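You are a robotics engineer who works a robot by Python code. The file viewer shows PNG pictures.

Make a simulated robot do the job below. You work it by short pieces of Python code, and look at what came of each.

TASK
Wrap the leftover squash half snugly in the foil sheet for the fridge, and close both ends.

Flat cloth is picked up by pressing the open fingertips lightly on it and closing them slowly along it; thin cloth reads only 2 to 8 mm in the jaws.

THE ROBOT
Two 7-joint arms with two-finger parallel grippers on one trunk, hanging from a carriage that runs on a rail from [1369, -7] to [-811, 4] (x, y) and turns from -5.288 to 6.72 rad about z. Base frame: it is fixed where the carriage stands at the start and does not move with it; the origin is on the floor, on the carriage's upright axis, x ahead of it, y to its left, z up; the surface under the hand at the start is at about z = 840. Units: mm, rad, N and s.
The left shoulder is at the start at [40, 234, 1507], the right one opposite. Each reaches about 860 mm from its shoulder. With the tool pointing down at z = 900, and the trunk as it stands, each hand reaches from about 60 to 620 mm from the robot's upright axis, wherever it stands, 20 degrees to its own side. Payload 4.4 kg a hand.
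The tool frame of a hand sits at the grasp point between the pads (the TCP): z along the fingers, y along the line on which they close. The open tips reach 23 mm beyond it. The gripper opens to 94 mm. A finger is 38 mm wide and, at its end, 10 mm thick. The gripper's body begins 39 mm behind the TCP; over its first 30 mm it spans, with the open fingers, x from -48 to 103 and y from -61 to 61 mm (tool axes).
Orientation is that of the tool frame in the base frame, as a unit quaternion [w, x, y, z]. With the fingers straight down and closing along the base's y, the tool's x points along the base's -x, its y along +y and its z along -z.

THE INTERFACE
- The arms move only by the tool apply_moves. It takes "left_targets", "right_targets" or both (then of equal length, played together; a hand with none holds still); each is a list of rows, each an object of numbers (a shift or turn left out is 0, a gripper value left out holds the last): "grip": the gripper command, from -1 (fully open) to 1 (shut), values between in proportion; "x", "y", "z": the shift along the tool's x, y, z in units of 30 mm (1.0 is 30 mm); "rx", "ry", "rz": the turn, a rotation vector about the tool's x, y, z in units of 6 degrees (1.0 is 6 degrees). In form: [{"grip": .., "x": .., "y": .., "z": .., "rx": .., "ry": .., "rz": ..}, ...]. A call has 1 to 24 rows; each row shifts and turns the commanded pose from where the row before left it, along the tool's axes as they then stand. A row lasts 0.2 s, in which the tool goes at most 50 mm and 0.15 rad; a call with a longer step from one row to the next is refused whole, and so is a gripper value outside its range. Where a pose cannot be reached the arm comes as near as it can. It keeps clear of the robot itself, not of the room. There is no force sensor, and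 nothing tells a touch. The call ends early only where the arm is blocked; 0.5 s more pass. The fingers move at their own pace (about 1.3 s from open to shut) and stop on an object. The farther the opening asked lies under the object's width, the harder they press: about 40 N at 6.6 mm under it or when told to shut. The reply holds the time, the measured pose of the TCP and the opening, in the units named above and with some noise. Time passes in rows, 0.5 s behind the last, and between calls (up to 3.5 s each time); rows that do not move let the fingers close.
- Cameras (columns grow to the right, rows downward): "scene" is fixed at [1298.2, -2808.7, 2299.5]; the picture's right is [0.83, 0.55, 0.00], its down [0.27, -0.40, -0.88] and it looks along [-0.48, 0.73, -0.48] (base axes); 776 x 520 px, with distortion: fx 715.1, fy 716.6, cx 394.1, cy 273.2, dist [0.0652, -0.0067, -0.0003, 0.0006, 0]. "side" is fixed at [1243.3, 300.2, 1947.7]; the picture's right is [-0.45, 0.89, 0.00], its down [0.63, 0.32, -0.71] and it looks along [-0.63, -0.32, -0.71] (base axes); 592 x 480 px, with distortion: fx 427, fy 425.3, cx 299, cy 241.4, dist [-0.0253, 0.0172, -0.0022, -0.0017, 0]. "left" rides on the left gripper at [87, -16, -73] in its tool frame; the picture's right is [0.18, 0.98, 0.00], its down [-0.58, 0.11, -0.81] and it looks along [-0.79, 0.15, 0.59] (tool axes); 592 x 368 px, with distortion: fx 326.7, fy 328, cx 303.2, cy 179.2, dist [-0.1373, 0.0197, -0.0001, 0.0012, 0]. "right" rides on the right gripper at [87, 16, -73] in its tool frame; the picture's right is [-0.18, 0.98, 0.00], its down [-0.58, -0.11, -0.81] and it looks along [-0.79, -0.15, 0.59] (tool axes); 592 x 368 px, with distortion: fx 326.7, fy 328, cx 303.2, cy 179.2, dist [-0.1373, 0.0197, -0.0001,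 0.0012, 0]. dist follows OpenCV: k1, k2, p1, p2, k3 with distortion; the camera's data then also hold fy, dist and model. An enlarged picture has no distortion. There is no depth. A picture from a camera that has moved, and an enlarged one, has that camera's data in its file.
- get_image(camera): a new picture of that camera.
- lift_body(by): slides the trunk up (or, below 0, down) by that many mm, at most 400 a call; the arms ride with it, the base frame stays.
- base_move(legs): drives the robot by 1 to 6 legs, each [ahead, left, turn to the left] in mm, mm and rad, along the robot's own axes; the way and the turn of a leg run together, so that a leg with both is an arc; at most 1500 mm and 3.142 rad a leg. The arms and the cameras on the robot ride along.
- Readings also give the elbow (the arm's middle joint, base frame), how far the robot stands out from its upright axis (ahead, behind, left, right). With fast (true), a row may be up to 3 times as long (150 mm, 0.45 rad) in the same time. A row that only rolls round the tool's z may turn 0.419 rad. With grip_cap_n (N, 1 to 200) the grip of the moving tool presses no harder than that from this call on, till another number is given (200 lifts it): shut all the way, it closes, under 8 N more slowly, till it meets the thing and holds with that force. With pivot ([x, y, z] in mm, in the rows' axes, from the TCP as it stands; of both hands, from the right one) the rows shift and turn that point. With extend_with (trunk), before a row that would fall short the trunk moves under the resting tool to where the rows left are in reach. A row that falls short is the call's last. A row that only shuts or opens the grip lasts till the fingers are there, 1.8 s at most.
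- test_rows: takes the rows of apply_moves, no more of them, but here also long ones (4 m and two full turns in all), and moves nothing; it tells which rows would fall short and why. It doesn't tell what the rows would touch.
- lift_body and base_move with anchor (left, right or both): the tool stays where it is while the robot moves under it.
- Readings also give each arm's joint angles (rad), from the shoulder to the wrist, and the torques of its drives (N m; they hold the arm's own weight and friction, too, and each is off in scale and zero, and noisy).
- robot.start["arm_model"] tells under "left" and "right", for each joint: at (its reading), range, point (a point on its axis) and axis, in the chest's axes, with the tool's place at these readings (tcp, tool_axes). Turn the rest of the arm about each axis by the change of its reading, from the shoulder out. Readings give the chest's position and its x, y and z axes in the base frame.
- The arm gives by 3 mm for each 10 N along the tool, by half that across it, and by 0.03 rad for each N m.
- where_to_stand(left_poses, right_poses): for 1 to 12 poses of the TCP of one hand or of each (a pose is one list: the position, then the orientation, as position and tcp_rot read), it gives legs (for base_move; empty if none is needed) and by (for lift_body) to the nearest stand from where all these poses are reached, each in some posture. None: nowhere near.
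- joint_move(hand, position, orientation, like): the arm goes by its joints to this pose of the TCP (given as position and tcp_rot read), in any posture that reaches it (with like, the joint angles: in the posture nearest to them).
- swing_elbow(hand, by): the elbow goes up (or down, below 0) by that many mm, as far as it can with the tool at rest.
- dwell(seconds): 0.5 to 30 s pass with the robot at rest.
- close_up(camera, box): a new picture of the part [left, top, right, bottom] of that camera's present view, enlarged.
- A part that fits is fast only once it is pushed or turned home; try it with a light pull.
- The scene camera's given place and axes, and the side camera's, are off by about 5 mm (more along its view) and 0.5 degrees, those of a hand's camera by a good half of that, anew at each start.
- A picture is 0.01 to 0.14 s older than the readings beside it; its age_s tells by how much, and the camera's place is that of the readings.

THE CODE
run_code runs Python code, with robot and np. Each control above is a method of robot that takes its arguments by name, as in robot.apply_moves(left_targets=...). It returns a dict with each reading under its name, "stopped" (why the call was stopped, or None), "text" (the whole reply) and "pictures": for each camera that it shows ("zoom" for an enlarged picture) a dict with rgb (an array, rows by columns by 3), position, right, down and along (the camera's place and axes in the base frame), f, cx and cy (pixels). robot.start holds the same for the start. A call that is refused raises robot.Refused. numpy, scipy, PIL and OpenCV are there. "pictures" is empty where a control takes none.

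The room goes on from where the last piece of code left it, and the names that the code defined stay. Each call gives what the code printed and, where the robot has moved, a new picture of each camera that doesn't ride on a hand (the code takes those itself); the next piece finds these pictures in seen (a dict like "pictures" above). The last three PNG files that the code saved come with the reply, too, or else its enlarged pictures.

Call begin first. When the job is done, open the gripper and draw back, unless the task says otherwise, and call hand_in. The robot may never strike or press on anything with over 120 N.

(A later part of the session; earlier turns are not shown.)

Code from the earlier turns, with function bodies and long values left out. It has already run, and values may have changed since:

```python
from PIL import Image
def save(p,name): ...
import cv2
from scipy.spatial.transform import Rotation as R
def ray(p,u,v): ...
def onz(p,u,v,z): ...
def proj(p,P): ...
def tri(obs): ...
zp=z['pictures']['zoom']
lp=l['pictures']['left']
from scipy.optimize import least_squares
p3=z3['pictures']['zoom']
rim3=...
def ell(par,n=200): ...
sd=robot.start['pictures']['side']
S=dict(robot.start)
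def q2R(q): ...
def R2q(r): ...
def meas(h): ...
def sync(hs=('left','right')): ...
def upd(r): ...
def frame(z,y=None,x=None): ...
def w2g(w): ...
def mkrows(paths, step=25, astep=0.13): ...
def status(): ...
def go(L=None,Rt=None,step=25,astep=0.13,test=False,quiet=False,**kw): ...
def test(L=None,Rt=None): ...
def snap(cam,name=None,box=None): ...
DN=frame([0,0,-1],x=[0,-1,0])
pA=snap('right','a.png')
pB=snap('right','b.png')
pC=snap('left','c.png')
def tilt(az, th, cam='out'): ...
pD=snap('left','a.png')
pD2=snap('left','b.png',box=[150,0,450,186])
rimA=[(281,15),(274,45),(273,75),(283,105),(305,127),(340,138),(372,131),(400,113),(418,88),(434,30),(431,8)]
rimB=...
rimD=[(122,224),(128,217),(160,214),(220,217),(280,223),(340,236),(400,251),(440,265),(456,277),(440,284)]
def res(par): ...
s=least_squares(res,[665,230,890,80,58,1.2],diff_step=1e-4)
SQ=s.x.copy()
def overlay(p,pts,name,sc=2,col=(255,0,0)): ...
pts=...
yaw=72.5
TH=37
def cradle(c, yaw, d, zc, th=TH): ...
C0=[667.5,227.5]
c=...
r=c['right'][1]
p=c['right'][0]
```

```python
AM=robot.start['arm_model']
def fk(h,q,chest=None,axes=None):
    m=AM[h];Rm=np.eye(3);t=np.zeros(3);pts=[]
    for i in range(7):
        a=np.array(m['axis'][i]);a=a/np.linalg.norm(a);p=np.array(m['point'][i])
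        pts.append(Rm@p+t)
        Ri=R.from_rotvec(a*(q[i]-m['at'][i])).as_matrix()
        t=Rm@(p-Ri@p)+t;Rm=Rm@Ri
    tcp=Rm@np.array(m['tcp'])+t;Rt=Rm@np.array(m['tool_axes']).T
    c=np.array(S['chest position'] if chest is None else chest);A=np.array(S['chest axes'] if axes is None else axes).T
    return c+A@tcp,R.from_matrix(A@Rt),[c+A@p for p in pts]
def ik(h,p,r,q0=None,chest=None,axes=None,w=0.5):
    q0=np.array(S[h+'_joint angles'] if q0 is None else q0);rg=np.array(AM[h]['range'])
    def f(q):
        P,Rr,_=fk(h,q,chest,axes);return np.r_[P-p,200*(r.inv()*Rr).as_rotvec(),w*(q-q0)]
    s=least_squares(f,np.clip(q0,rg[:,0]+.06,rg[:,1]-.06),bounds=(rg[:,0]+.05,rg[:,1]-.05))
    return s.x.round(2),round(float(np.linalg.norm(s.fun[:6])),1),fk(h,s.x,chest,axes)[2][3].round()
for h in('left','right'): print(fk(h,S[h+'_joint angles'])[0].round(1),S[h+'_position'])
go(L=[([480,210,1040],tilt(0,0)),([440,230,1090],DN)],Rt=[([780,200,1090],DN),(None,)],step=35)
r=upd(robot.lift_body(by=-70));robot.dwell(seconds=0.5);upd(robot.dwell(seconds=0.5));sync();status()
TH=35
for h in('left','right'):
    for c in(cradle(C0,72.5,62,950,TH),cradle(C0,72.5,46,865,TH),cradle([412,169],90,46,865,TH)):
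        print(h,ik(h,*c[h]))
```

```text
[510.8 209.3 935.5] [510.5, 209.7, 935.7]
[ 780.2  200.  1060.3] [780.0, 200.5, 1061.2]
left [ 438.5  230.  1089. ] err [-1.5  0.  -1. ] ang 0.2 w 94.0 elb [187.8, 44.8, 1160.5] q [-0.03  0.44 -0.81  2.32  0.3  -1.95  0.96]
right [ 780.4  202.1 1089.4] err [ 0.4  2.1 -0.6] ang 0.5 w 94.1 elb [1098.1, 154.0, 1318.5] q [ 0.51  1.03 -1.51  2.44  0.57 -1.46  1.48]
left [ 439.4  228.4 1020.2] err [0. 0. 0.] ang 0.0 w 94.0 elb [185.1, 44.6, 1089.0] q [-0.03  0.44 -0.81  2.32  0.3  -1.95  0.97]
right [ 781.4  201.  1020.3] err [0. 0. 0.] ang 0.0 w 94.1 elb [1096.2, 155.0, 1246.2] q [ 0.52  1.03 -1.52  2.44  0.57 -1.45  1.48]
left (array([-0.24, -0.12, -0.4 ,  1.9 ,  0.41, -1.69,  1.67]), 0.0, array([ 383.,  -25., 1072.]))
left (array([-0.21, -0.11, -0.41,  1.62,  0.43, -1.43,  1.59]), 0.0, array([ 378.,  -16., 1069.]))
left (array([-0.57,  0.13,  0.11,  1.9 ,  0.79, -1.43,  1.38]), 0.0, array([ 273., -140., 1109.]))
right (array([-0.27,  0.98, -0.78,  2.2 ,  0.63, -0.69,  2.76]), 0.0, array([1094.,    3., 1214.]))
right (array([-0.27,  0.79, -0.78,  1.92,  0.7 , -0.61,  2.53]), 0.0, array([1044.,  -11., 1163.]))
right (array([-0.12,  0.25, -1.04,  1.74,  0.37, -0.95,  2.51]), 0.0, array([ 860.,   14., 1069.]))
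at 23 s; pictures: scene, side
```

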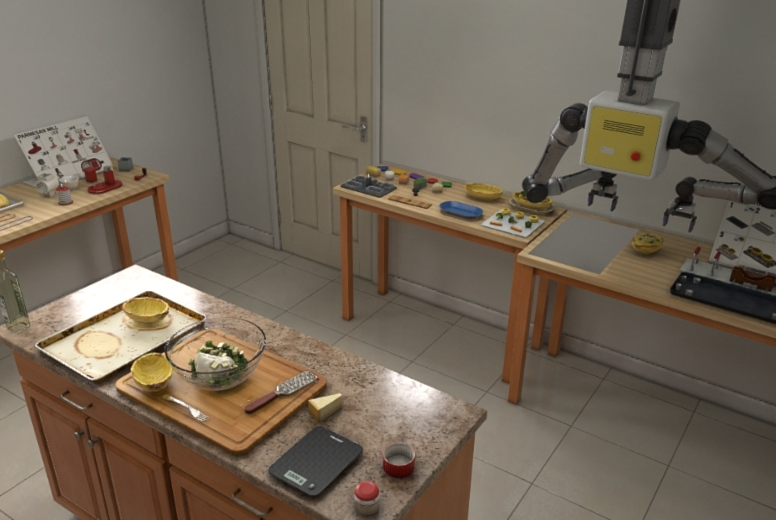

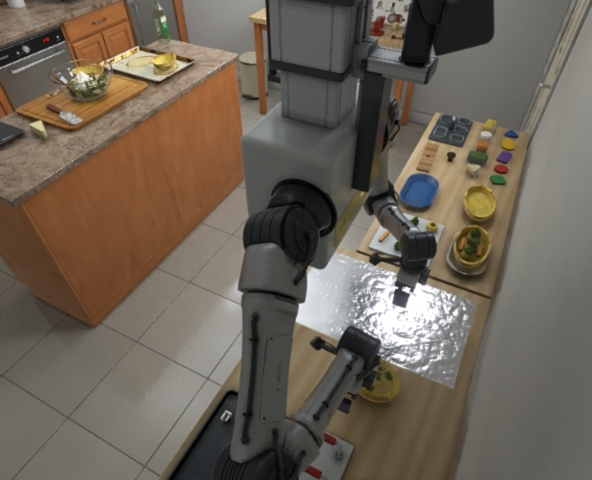

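```python
g80=w2g(80)
c1=cradle(C0,72.5,95,985,TH);c2=cradle(C0,72.5,64,915,TH)
test(L=[c1['left'],c2['left']],Rt=[c1['right'],c2['right']])
go(L=[c1['left']+(g80,),c2['left']],Rt=[c1['right']+(g80,),c2['right']],step=20)
pL=snap('left','a.png');pR=snap('right','b.png');snap('scene','c.png',box=[570,160,740,275]);
```

```text
every row is in reach
left [579.4 257.1 921.8] err [ 0.4  1.7 -1.1] ang 0.3 w 80.5 elb [332.6, -0.6, 1062.3] q [-0.17  0.03 -0.53  1.8   0.54 -1.52  1.78]
right [752.7 198.  920. ] err [-3.3 -1.6 -2.9] ang 0.3 w 79.6 elb [1082.8, -1.5, 1196.6] q [-0.26  0.93 -0.81  2.09  0.65 -0.62  2.69]
at 28 s; pictures: scene, side, a.png, b.png, c.png
```

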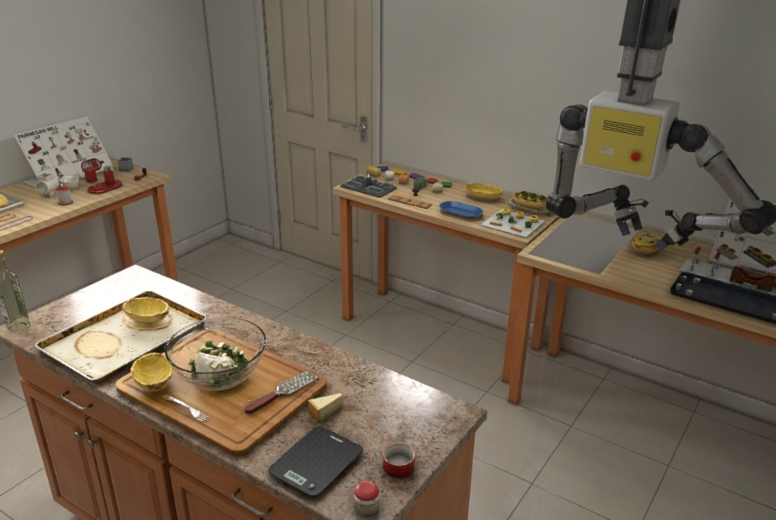

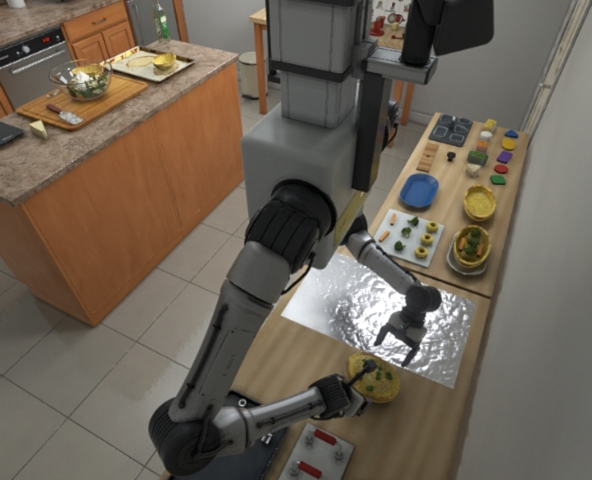

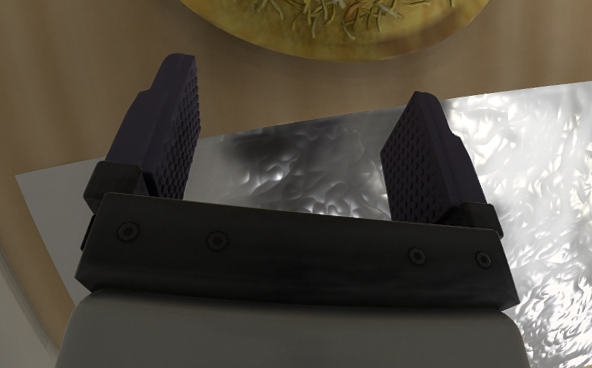

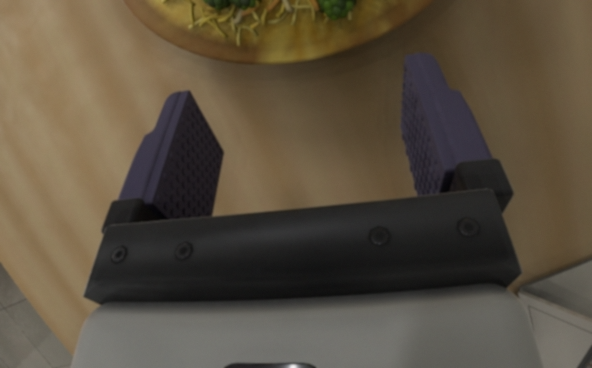

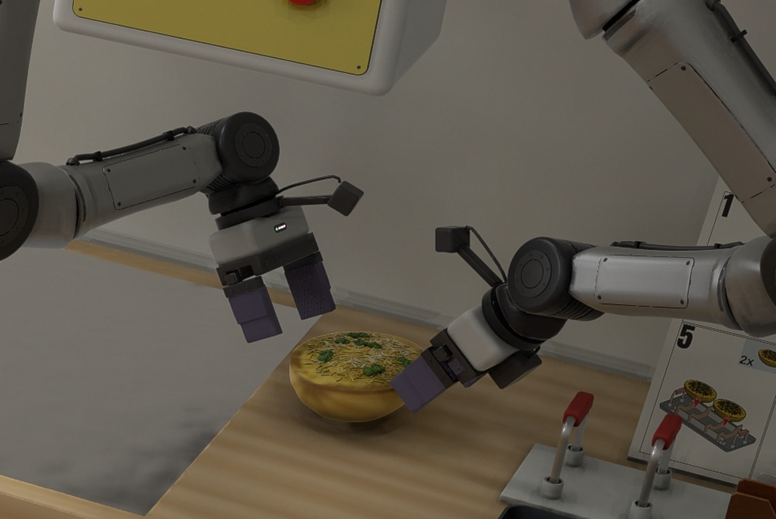

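```python
rimL=[(183,2),(205,20),(245,41),(290,55),(340,60),(390,58),(430,46),(465,27),(487,3)]
rimR=[(126,2),(150,28),(185,50),(230,61),(275,63),(320,58),(365,43),(405,23),(432,2)]
def rimres(par,obs):
    out=[]
    for p,rim,w in obs:
        for u,v in rim:
            o,d=ray(p,u,v);P=o+d*(par[2]-o[2])/d[2];dd=P[:2]-par[:2];c,s_=np.cos(par[5]),np.sin(par[5])
            out.append((np.hypot((c*dd[0]+s_*dd[1])/par[3],(-s_*dd[0]+c*dd[1])/par[4])-1)*60*w)
    return out
s=least_squares(lambda x:rimres([x[0],x[1],893.5,79,x[2],x[3]],[(pL,rimL,1),(pR,rimR,1),(pB,rimB,.4)]),[668,227,59,1.27]);print(s.x,np.degrees(s.x[3]),np.round(s.fun,1))
C0=s.x[:2].copy();YAW=np.degrees(s.x[3])
sync()
c=cradle(C0,YAW,60,868,TH)
go(L=[c['left']],Rt=[c['right']],step=10)
pL=snap('left','a.png');pR=snap('right','b.png');snap('scene','c.png',box=[590,180,730,275]);
```

```text
[667.40055185 230.04162459  57.99689016   1.27535764] 73.07261031684544 [-0.4  0.2  0.4  0.3 -0.3  0.1 -0.1  0.1 -0.6 -0.8 -0.7  0.  -0.3 -0.3
  0.1 -0.3 -0.3 -0.7  1.2  1.1  1.3  0.9  0.3 -0.6 -1.2 -1.1 -0.7 -0.3
 -0.3  0.2]
left [581.5 255.7 876.8] err [-1.  -0.2  0.9] ang 0.4 w 80.5 elb [333.5, 4.1, 1063.4] q [-0.16  0.02 -0.52  1.65  0.55 -1.39  1.7 ]
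right [755.  206.  879.2] err [2.7 1.8 3.3] ang 0.4 w 79.6 elb [1067.4, 8.3, 1180.1] q [-0.21  0.87 -0.87  1.93  0.71 -0.56  2.58]
at 29 s; pictures: scene, side, a.png, b.png, c.png
```

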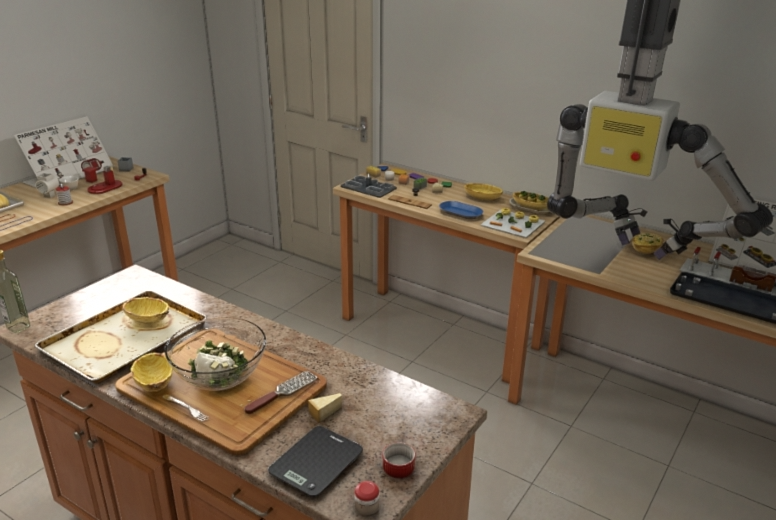

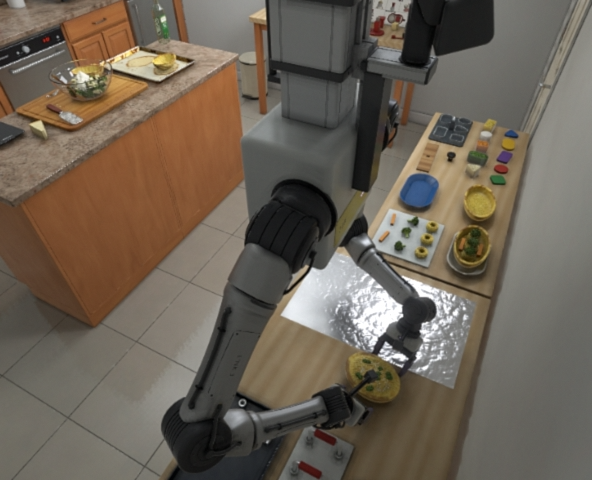

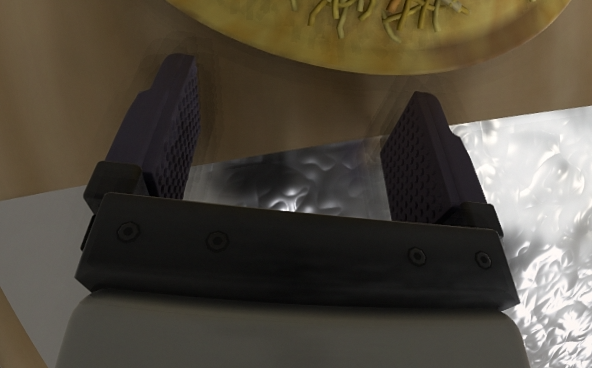

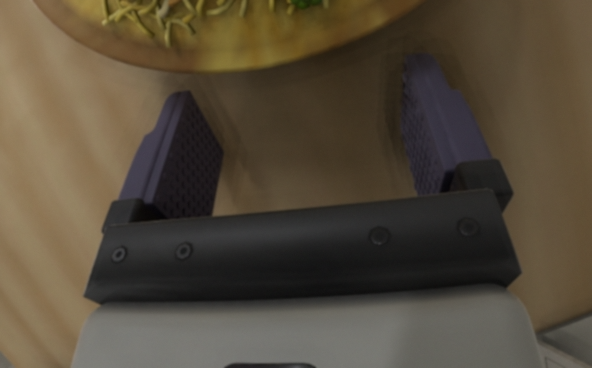

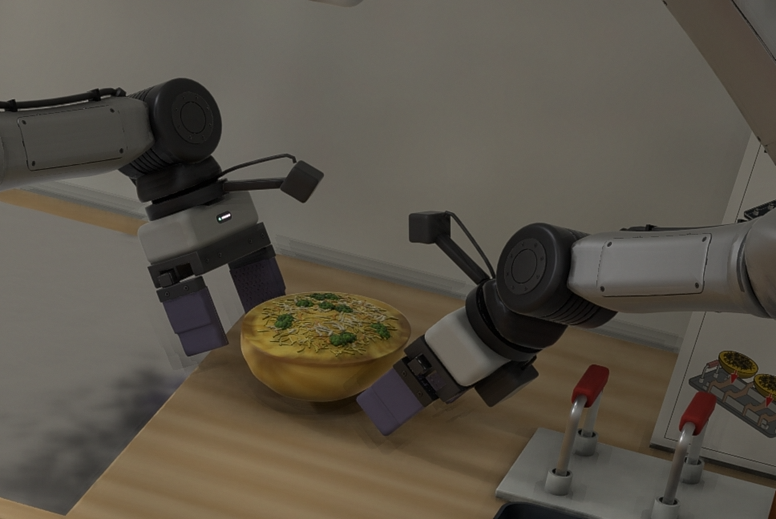

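```python
def settle(s=True):
    upd(robot.dwell(seconds=0.7));
    if s: sync()
def tq():
    print('tq',np.round(S['left_joint torques'],1),np.round(S['right_joint torques'],1))
settle(False);status();tq();sync()
for d in (52,47,44):
    c=cradle(C0,YAW,d,866,TH)
    go(L=[c['left']],Rt=[c['right']],step=3,quiet=True);settle(False);print(d);status();tq()
pL=snap('left','a.png');pR=snap('right','b.png');snap('scene','c.png',box=[590,180,730,275]);
```

```text
left [581.4 255.5 877. ] err [-1.1 -0.4  1.1] ang 0.4 w 80.5 elb [333.8, 0.5, 1060.6] q [-0.16  0.02 -0.52  1.65  0.55 -1.39  1.7 ]
right [755.2 205.8 879.4] err [2.9 1.6 3.5] ang 0.4 w 79.6 elb [1067.4, 8.3, 1180.1] q [-0.21  0.87 -0.86  1.93  0.7  -0.56  2.58]
tq [ 4.2 -4.1 -0.7  8.   0.7  0.2  0. ] [1.5 8.2 2.3 7.5 0.2 0.5 0. ]
52
left [590.1 253.2 874. ] err [-0.  -0.4  0.1] ang 0.3 w 80.5 elb [343.0, 2.4, 1060.7] q [-0.16  0.   -0.53  1.64  0.52 -1.38  1.71]
right [745.5 206.5 873.4] err [ 0.8 -0.  -0.5] ang 0.4 w 79.6 elb [1057.4, 8.2, 1173.1] q [-0.21  0.84 -0.87  1.92  0.7  -0.58  2.58]
tq [ 4.3 -4.6 -0.9  8.   0.7  0.2  0. ] [ 2.   8.5  2.2  7.6  0.3  0.6 -0.1]
47
left [596.3 251.4 873.6] err [ 1.4 -0.7 -0.3] ang 0.3 w 80.5 elb [340.0, -0.7, 1062.9] q [-0.16 -0.   -0.54  1.63  0.52 -1.38  1.72]
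right [739.4 208.4 873. ] err [-0.5  0.4 -0.9] ang 0.4 w 79.6 elb [1052.3, 7.3, 1167.7] q [-0.2   0.83 -0.87  1.92  0.69 -0.59  2.59]
tq [ 4.2 -4.6 -0.9  8.1  0.7  0.2  0. ] [2.1 7.7 2.4 7.6 0.2 0.5 0. ]
44
left [598.5 250.4 873.8] err [ 0.7 -0.8 -0.1] ang 0.3 w 80.5 elb [345.4, -1.2, 1058.2] q [-0.16 -0.01 -0.54  1.63  0.51 -1.37  1.72]
right [737.3 208.3 873.2] err [ 0.3 -0.6 -0.7] ang 0.4 w 79.6 elb [1053.4, 7.2, 1166.2] q [-0.2   0.82 -0.87  1.91  0.69 -0.6   2.59]
tq [ 4.2 -4.9 -1.   8.   0.7  0.2  0. ] [1.9 7.2 2.  7.6 0.2 0.6 0. ]
at 34 s; pictures: scene, side, a.png, b.png, c.png
```

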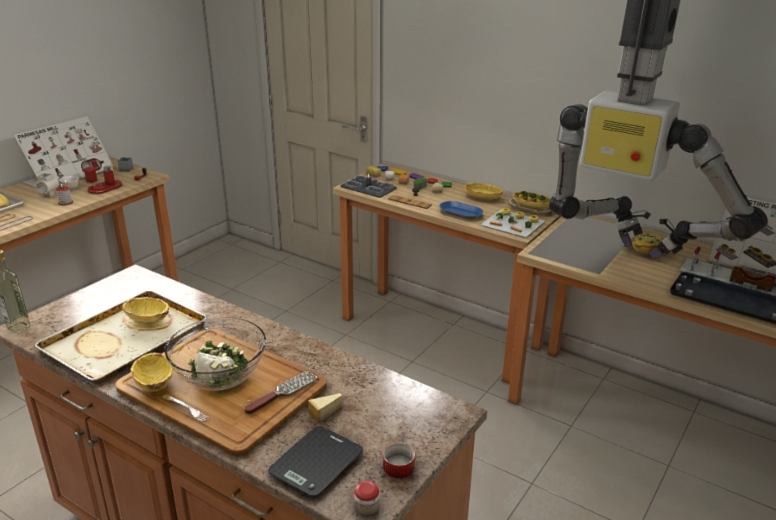

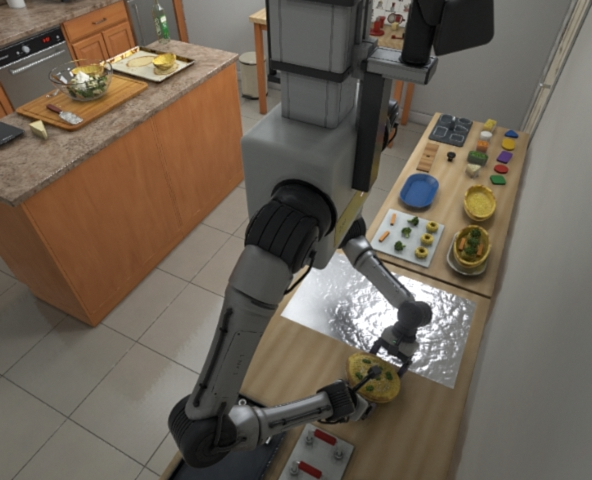

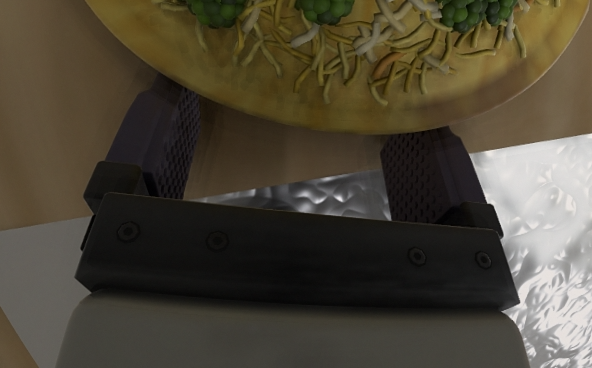

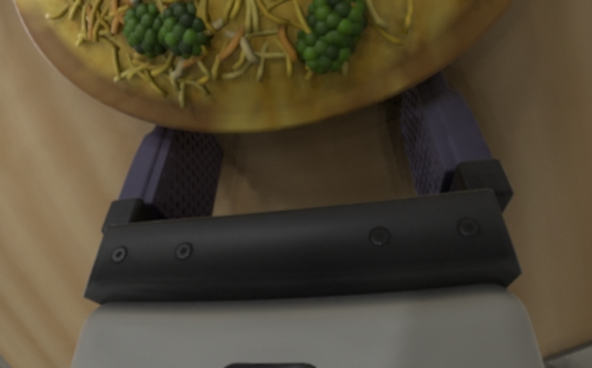

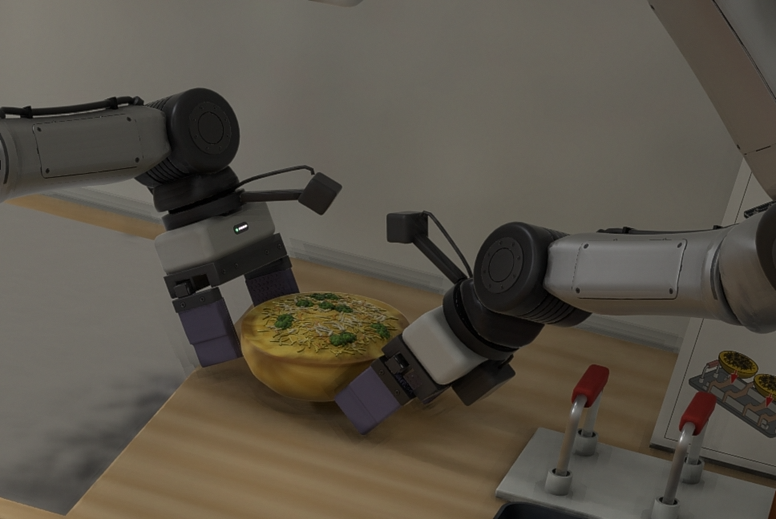

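```python
for d,zc in ((42,866),(40,866),(40,886)):
    c=cradle(C0,YAW,d,zc,TH)
    go(L=[c['left']],Rt=[c['right']],step=3,quiet=True);settle(False);print(d);status();tq()
pL=snap('left','a.png');pR=snap('right','b.png');snap('scene','c.png',box=[590,180,730,275]);
```

```text
42
left [600.2 249.2 873.6] err [ 0.5 -1.4 -0.3] ang 0.5 w 80.4 elb [339.3, 4.8, 1061.1] q [-0.16  0.   -0.56  1.62  0.52 -1.36  1.73]
right [736.  208.3 872.2] err [ 0.9 -1.1 -1.7] ang 0.5 w 79.8 elb [1049.1, 8.1, 1163.7] q [-0.2   0.81 -0.87  1.92  0.68 -0.6   2.59]
tq [ 4.1 -6.5 -1.8  8.4  1.2  0.4  0.1] [ 2.6  5.8  1.9  8.7  0.4  0.8 -0. ]
40
left [599.8 249.7 872. ] err [-1.8 -0.4 -1.9] ang 0.7 w 80.5 elb [344.1, 5.5, 1065.1] q [-0.15  0.   -0.56  1.62  0.51 -1.37  1.74]
right [735.1 209.2 872.9] err [ 1.9 -0.8 -1. ] ang 0.6 w 79.9 elb [1048.1, 8.8, 1160.3] q [-0.2   0.81 -0.87  1.92  0.68 -0.61  2.59]
tq [ 3.9 -8.6 -2.9  8.8  1.8  0.5  0.1] [ 3.4  4.2  1.9 10.8  0.5  1.2  0. ]
40
left [599.4 250.1 891.5] err [-2.2  0.  -2.4] ang 0.7 w 80.5 elb [341.8, 0.9, 1064.7] q [-0.16  0.   -0.56  1.69  0.5  -1.42  1.77]
right [734.2 211.2 891.5] err [ 1.   1.2 -2.4] ang 0.5 w 79.9 elb [1056.7, 4.3, 1170.1] q [-0.22  0.83 -0.84  1.98  0.66 -0.65  2.62]
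tq [ 3.4 -8.9 -3.4  8.9  1.9  0.6  0.1] [ 3.9  5.   2.1 11.   0.5  1.4  0. ]
at 39 s; pictures: scene, side, a.png, b.png, c.png
```

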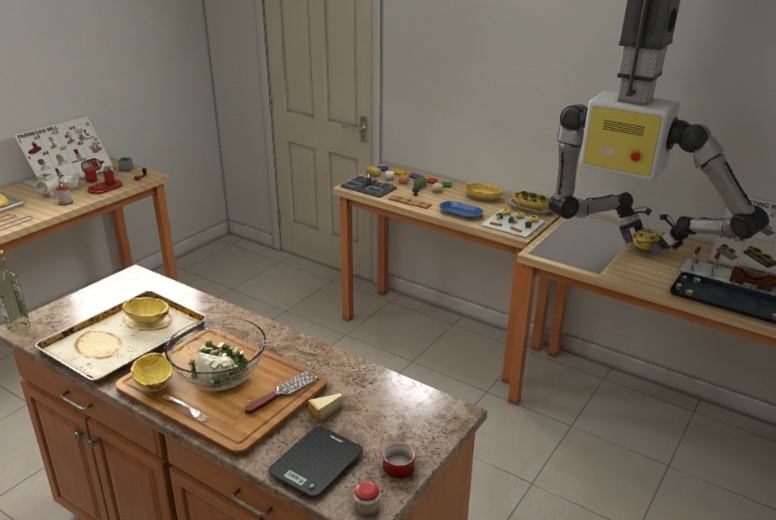

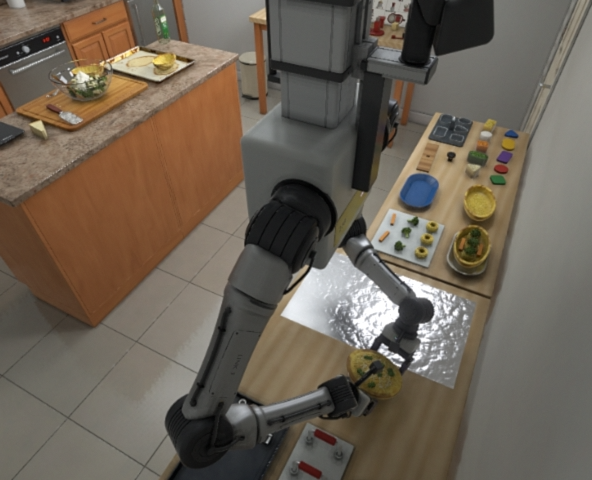

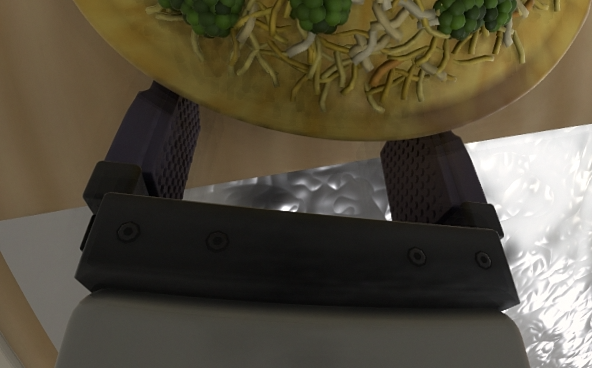

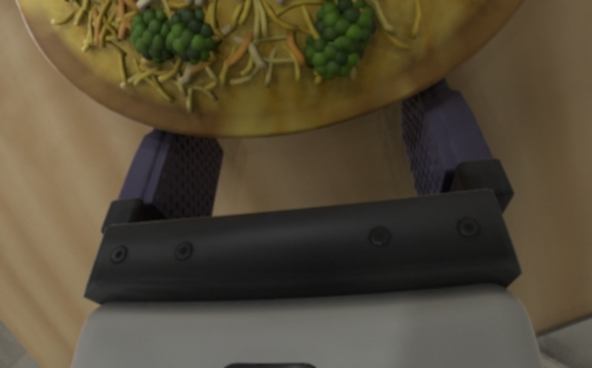

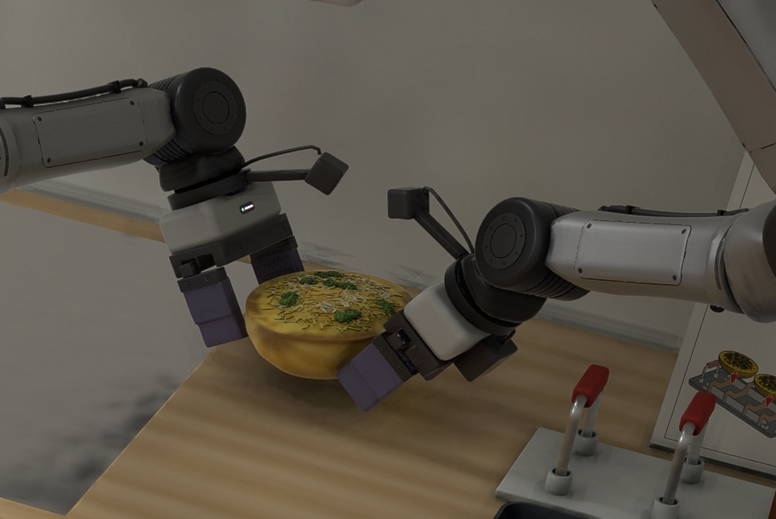

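```python
C1=np.array([411.,168.])
Ls=[];Rs=[]
c=cradle(C0,YAW,40,896,TH);Ls.append(c['left']);Rs.append(c['right'])
for t in np.linspace(0,1,21)[1:]:
    u=3*t*t-2*t**3
    c=cradle(C0+(C1-C0)*u,YAW+(90-YAW)*u,40,896,TH);Ls.append(c['left']);Rs.append(c['right'])
test(L=Ls,Rt=Rs)
go(L=Ls[:11],Rt=Rs[:11],step=7);tq()
go(L=Ls[11:],Rt=Rs[11:],step=7);settle(False);status();tq()
pL=snap('left','a.png');pR=snap('right','b.png');snap('scene','c.png',box=[510,170,680,285]);
```

```text
every row is in reach
left [469.8 208.  902.5] err [-1.4 -1.1 -1.4] ang 0.7 w 80.5 elb [257.1, -79.9, 1085.8] q [-0.38  0.22 -0.35  1.96  0.64 -1.39  1.75]
right [608.9 189.5 902.3] err [ 1.7  0.6 -1.6] ang 0.4 w 79.4 elb [972.0, 6.6, 1106.4] q [-0.15  0.56 -0.96  1.99  0.45 -0.89  2.65]
tq [ 0.3 -1.8 -1.6  9.2  1.4  0.4 -0. ] [ 2.5  0.6  0.2 11.1  0.4  1.1 -0.1]
left [342.3 167.  902.8] err [ 0.1 -1.  -1.1] ang 0.4 w 80.6 elb [184.8, -136.2, 1133.0] q [-0.6   0.4  -0.09  2.02  0.9  -1.26  1.65]
right [481.6 168.8 900.7] err [ 1.8  0.8 -3.2] ang 0.3 w 79.7 elb [865.1, 27.2, 1068.7] q [-0.07  0.26 -1.1   1.83  0.35 -1.02  2.61]
left [342.1 166.9 903. ] err [-0.1 -1.1 -0.9] ang 0.4 w 80.6 elb [184.8, -136.2, 1133.0] q [-0.6   0.4  -0.09  2.02  0.9  -1.26  1.65]
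right [481.3 168.8 900.8] err [ 1.5  0.8 -3.1] ang 0.3 w 79.7 elb [865.1, 27.2, 1068.7] q [-0.07  0.26 -1.1   1.83  0.35 -1.02  2.61]
tq [-3.1  3.3 -0.1  8.4  1.4 -0.3 -0.2] [ 4.1 -4.7  0.6 10.9  0.4  1.2  0.2]
at 51 s; pictures: scene, side, a.png, b.png, c.png
```

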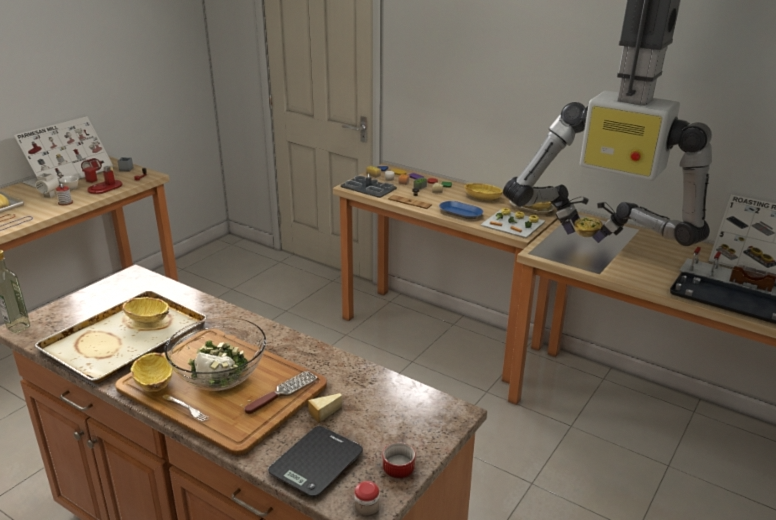

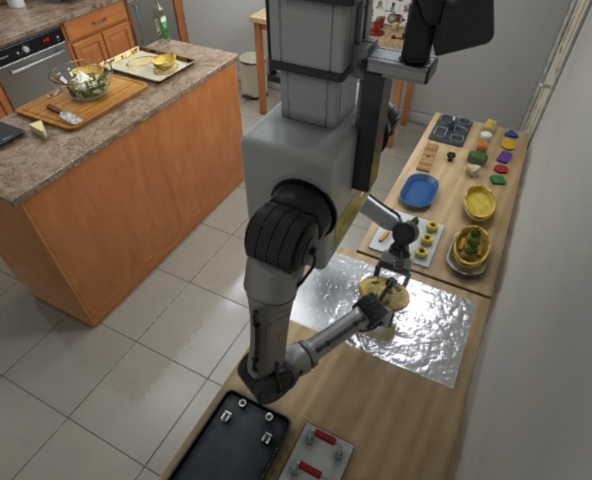

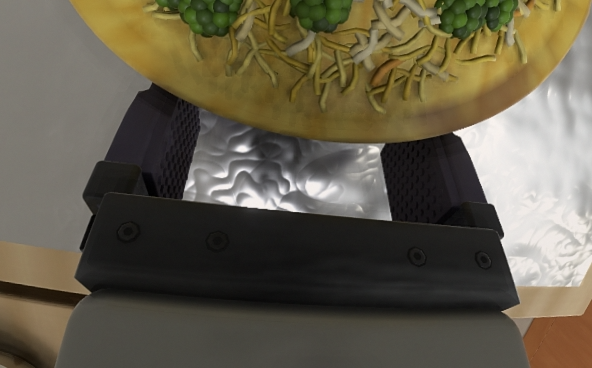

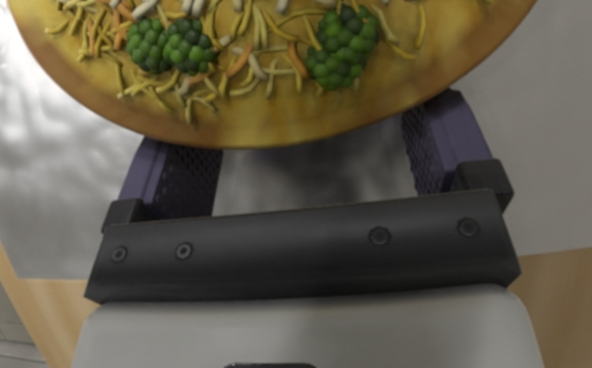

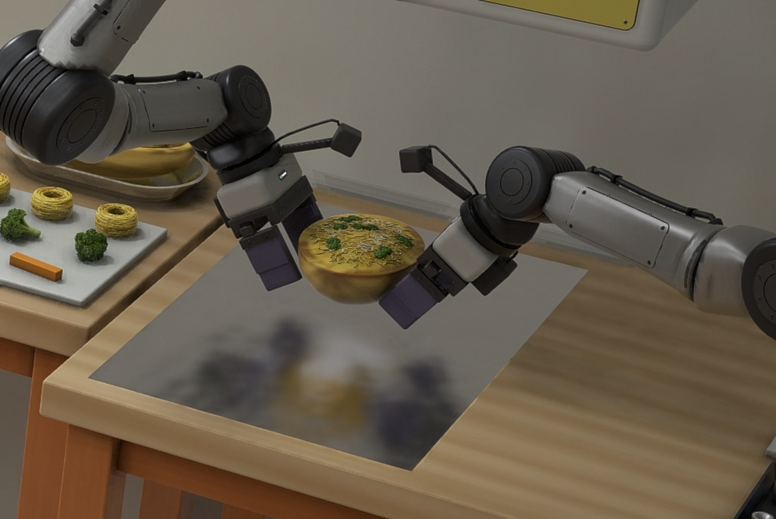

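```python
for d,zc,st in ((40,872,5),(40,867,2),(46,868,2),(66,870,5),(80,940,15),(110,1000,20)):
    c=cradle(C1,90,d,zc,TH)
    go(L=[c['left']],Rt=[c['right']],step=st,quiet=True)
    if zc==867: settle(False);status();tq()
go(L=[([290,170,1010],DN)],Rt=[([530,170,1010],DN)],step=25);settle()
r=upd(robot.base_move(legs=[[0,150,0]]));settle();settle();status();print(S['robot x, y, heading'],S['chest position'])
pL=snap('left','a.png');pR=snap('right','b.png');snap('scene','c.png',box=[510,170,680,285]);
```

```text
left [341.2 166.6 875.1] err [-1.  -1.4  0.2] ang 0.3 w 80.6 elb [190.1, -130.5, 1128.9] q [-0.58  0.38 -0.11  1.91  0.9  -1.21  1.59]
right [479.7 167.6 872.5] err [-0.1 -0.4 -2.4] ang 0.4 w 79.9 elb [860.5, 26.0, 1069.7] q [-0.08  0.25 -1.1   1.73  0.36 -0.94  2.57]
tq [-2.8  3.6  0.8  8.   1.1 -0.2 -0.1] [ 3.9 -4.  -0.2 10.3  0.4  1.   0.1]
left [ 292.2  169.7 1011.6] err [ 2.2 -0.3  1.6] ang 0.5 w 80.1 elb [42.3, -37.5, 1201.5] q [-0.4   0.91 -0.52  2.45  0.44 -1.57  0.92]
right [ 530.6  169.8 1008.5] err [ 0.6 -0.2 -1.5] ang 0.4 w 79.5 elb [847.2, 209.9, 1106.8] q [ 0.47  0.23 -1.58  2.12  0.49 -1.86  1.74]
left [ 142.4  170.7 1011.9] err [0. 0. 0.] ang 0.0 w 80.1 elb [-107.0, -38.8, 1202.2] q [-0.4   0.91 -0.52  2.45  0.45 -1.57  0.92]
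right [ 380.9  171.7 1007.6] err [0. 0. 0.] ang 0.0 w 79.5 elb [700.9, 205.8, 1105.3] q [ 0.47  0.23 -1.58  2.12  0.49 -1.85  1.74]
[415.7, -0.8, 1.582] [411.7, -1.5, 1438.5]
at 67 s; pictures: scene, side, a.png, b.png, c.png
```

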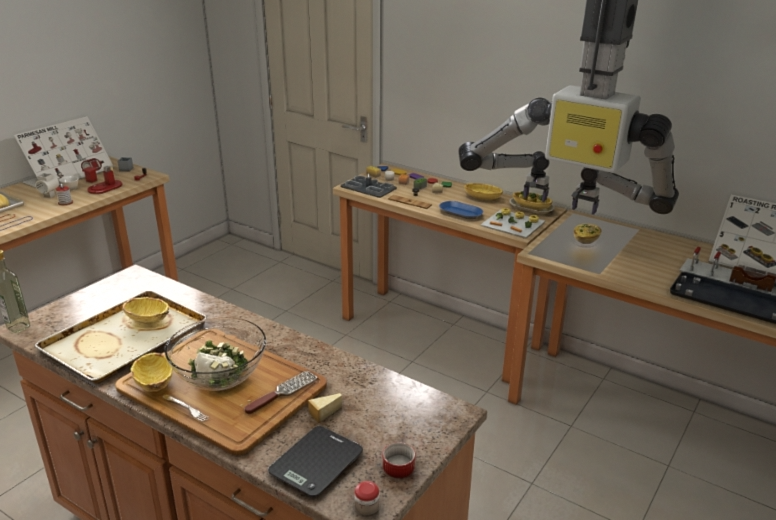

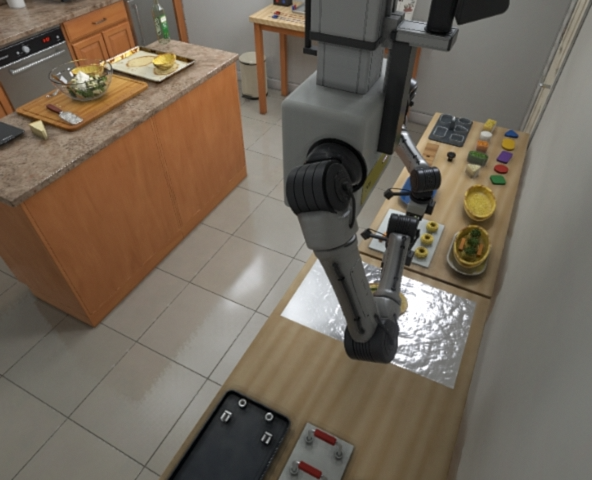

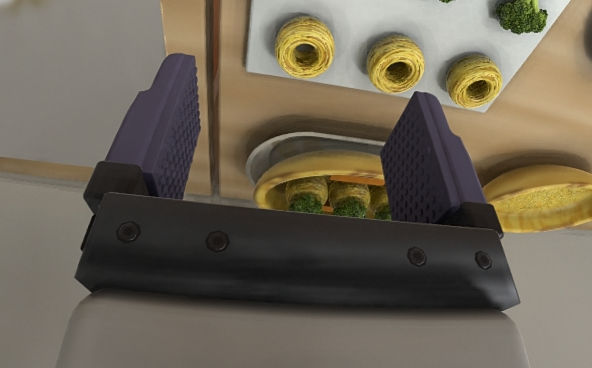

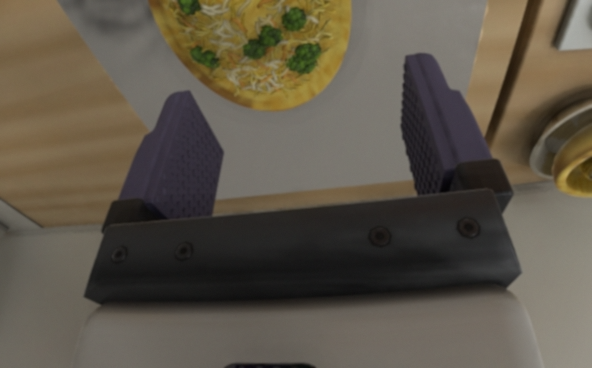

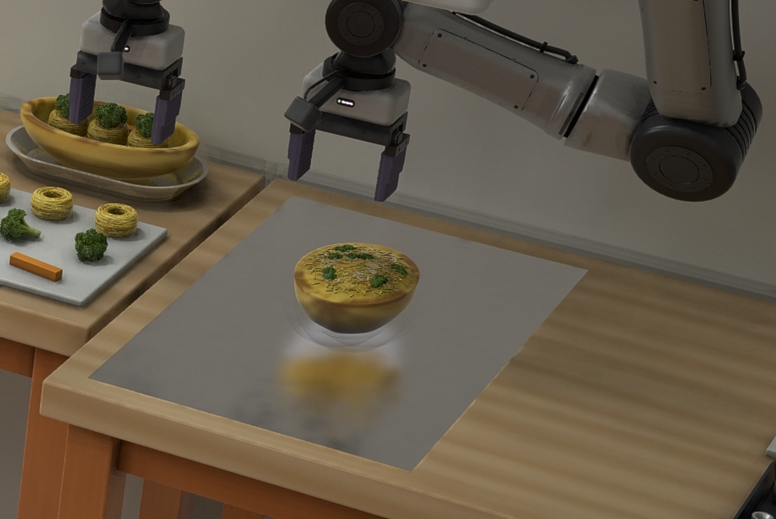

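```python
def jac(h):
    q=np.array(S[h+'_joint angles']);P=fk(h,q)[0];J=np.zeros((3,7))
    for i in range(7):
        d=q.copy();d[i]+=1e-4;J[:,i]=(fk(h,d)[0]-P)/1e-4/1000
    return J
T0={}
def zero(h): T0[h]=np.array(S[h+'_joint torques'])
def force(h):
    # force that the hand exerts on the room
    dt=np.array(S[h+'_joint torques'])-T0[h];return np.linalg.lstsq(jac(h).T,dt,rcond=None)[0].round(1)
go(L=[([260,120,1020],DN)],Rt=[([630,40,1000],DN,w2g(30))],step=30,quiet=True)
go(Rt=[([630,40,875],DN)],step=20,quiet=True);settle();status()
go(Rt=[([630,40,868],DN)],step=3,quiet=True);zero('right')
for zz in (865,863,861,859.5,858,856.5):
    go(Rt=[([630,40,zz],DN)],step=3,quiet=True);f=force('right');print(zz,S['right_position'],f)
    if f[2]<-7: break
go(Rt=[([630,40,880],DN)],step=10)
pR=snap('right','b.png')
```

```text
ABORT at rows 0 of 10 time_s: 69.1
left_position: [261.2, 120.6, 1017.5]
left_tcp_rot: [-0.002, -0.707, 0.707, 0.003]
left_grip_width: 80.1
left_joint angles: [-0.353, 0.569, -0.843, 2.499, 0.08, -1.85, 0.983]
left_joint torques: [-0.84, 3.04, 0.22, 7.65, -0.02, 0.2, 0.05]
left_elbow: [-6.8, -58.7, 1124.8]
right_position: [604.2, 53.4, 998.8]
right_tcp_rot: [0.0, -0.706, 0.708, 0.0]
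right_grip_width: 29.8
right_joint angles: [0.314, 0.918, -1.869, 2.51, 0.073, -1.553, 1.765]
right_joint torques: [1.54, 6.78, 0.25, 8.19, 0.1, 0.18, 0.01]
right_elbow: [926.1, 109.5, 1198.0]
right hand out of reach, approached as far 
left [ 261.2  120.6 1017.5] err [ 1.2  0.6 -2.5] ang 0.4 w 80.1 elb [-6.8, -58.7, 1124.8] q [-0.35  0.57 -0.84  2.5   0.08 -1.85  0.98]
right [604.2  53.4 998.8] err [-25.8  13.4  -1.2] ang 0.2 w 29.8 elb [926.1, 109.5, 1198.0] q [ 0.31  0.92 -1.87  2.51  0.07 -1.55  1.76]
left [ 261.4  120.7 1017.4] err [0. 0. 0.] ang 0.0 w 80.1 elb [-6.8, -58.7, 1124.8] q [-0.35  0.57 -0.84  2.5   0.08 -1.85  0.98]
right [631.4  41.1 874.6] err [0. 0. 0.] ang 0.0 w 29.8 elb [920.2, 98.6, 1184.3] q [ 0.25  0.89 -1.88  2.11  0.01 -1.2   1.76]
865 [629.1, 39.3, 865.1] [ 0.1 -0.8 -2.2]
863 [627.3, 37.9, 863.5] [-0.1 -0.5 -1.2]
861 [627.6, 38.0, 863.0] [-0.8 -0.2 -9.6]
left [ 261.5  120.6 1017.4] err [ 0.1 -0.1  0. ] ang 0.1 w 80.1 elb [-4.2, -56.6, 1126.3] q [-0.35  0.57 -0.84  2.5   0.08 -1.85  0.98]
right [630.6  38.3 879.8] err [ 0.6 -1.7 -0.2] ang 0.2 w 29.8 elb [917.7, 100.2, 1184.9] q [ 0.25  0.89 -1.88  2.13  0.   -1.21  1.78]
at 75 s; pictures: scene, side, b.png
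```

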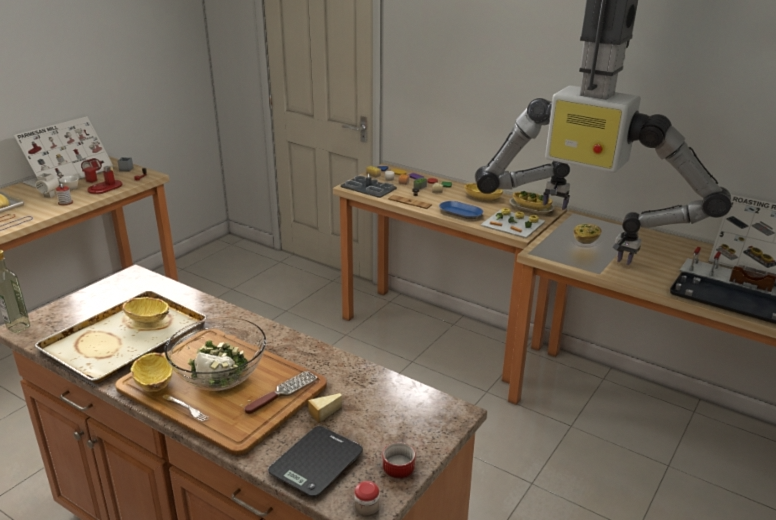

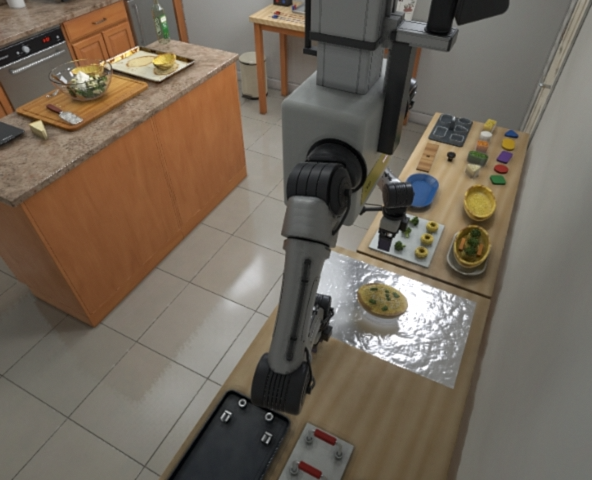

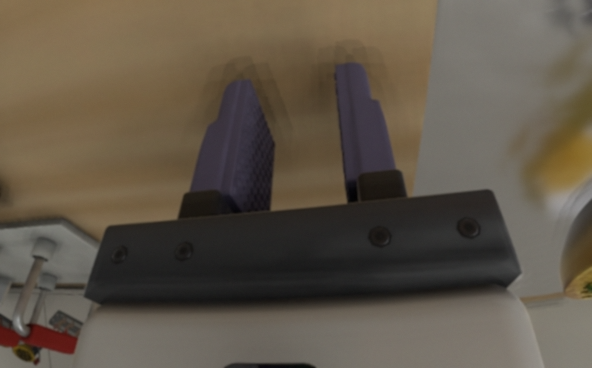

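```python
_go=go
class Abort(Exception): pass
def go(*a,**k):
    ok=_go(*a,**k)
    if not ok: raise Abort()
print(onz(pR,437,10,840.5),onz(pR,414,190,840.5))
upd(robot.lift_body(by=50));settle()
go(Rt=[([562,30,900],DN),([562,30,872],DN)],step=15,quiet=True);settle();
go(Rt=[([562,30,868],DN)],step=3);zero('right')
for zz in (865,863.5,862.5,861.5):
    go(Rt=[([562,30,zz],DN)],step=3,quiet=True);f=force('right');print(zz,S['right_position'],f)
    if f[2]<-4: break
snap('right','a.png',box=[150,0,450,220]);
```

```text
[577.4  11.  840.5] [577.4 124.7 840.5]
left [ 262.3  120.2 1067.7] err [0. 0. 0.] ang 0.1 w 80.1 elb [-8.1, -57.7, 1172.7] q [-0.35  0.57 -0.85  2.5   0.08 -1.85  0.99]
right [561.   28.8 868.9] err [-1.  -1.2  0.9] ang 0.6 w 29.8 elb [848.5, 98.1, 1175.0] q [ 0.2   0.65 -1.87  1.88  0.01 -1.2   1.81]
865 [560.5, 29.6, 864.8] [0.4 0.3 0.1]
863.5 [561.1, 29.3, 863.7] [ 0.   0.5 -0.2]
862.5 [560.9, 29.2, 863.4] [1.7 0.8 0.8]
861.5 [561.0, 29.3, 863.3] [-0.4  0.4 -9.6]
at 82 s; pictures: scene, side, a.png
```

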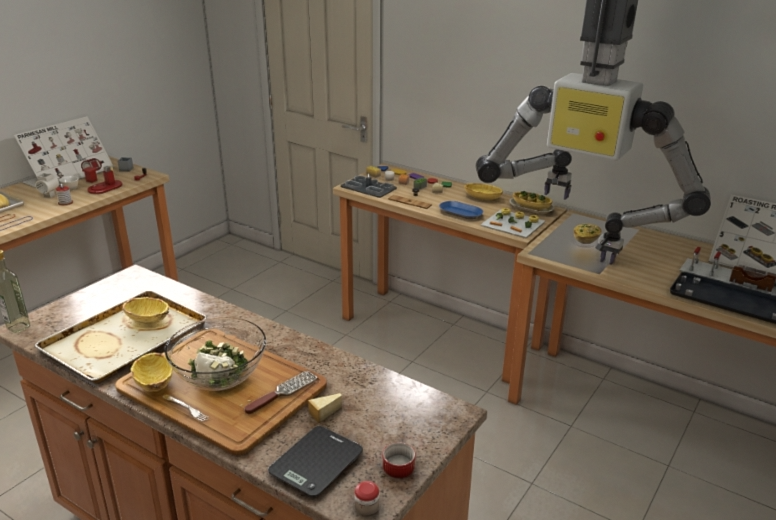

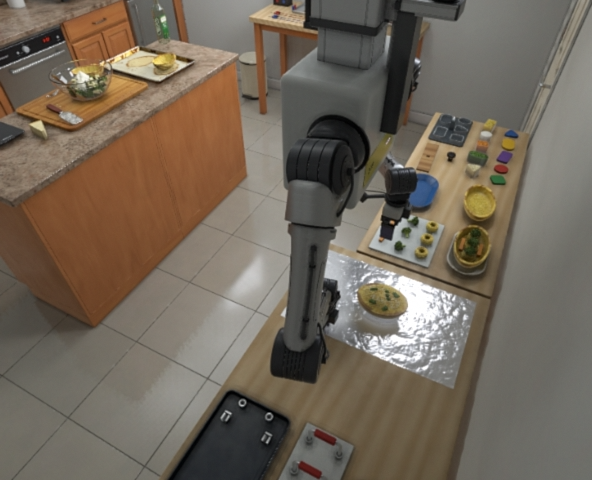

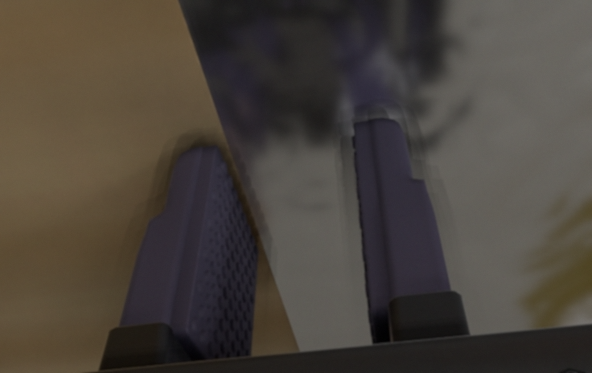

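```python
go(Rt=[([562,30,862.2],DN)],quiet=True)
go(Rt=[([555,30,862.2],DN,w2g(16),6)],quiet=True);print(S['right_position'],S['right_grip_width'],force('right'))
snap('right','a.png',box=[150,0,450,220]);
go(Rt=[([548,30,862.2],DN,w2g(2),6),(None,None,None,2)],quiet=True,grip_cap_n=15);print(S['right_position'],S['right_grip_width'],force('right'))
snap('right','b.png',box=[150,0,450,220]);snap('scene','c.png',box=[560,210,660,280]);
```

```text
[555.0, 30.0, 864.4] 14.2 [-0.8 -0.2 -6.6]
[546.8, 30.1, 863.1] 2.0 [-1.8  0.2 -5.2]
at 86 s; pictures: scene, side, a.png, b.png, c.png
```

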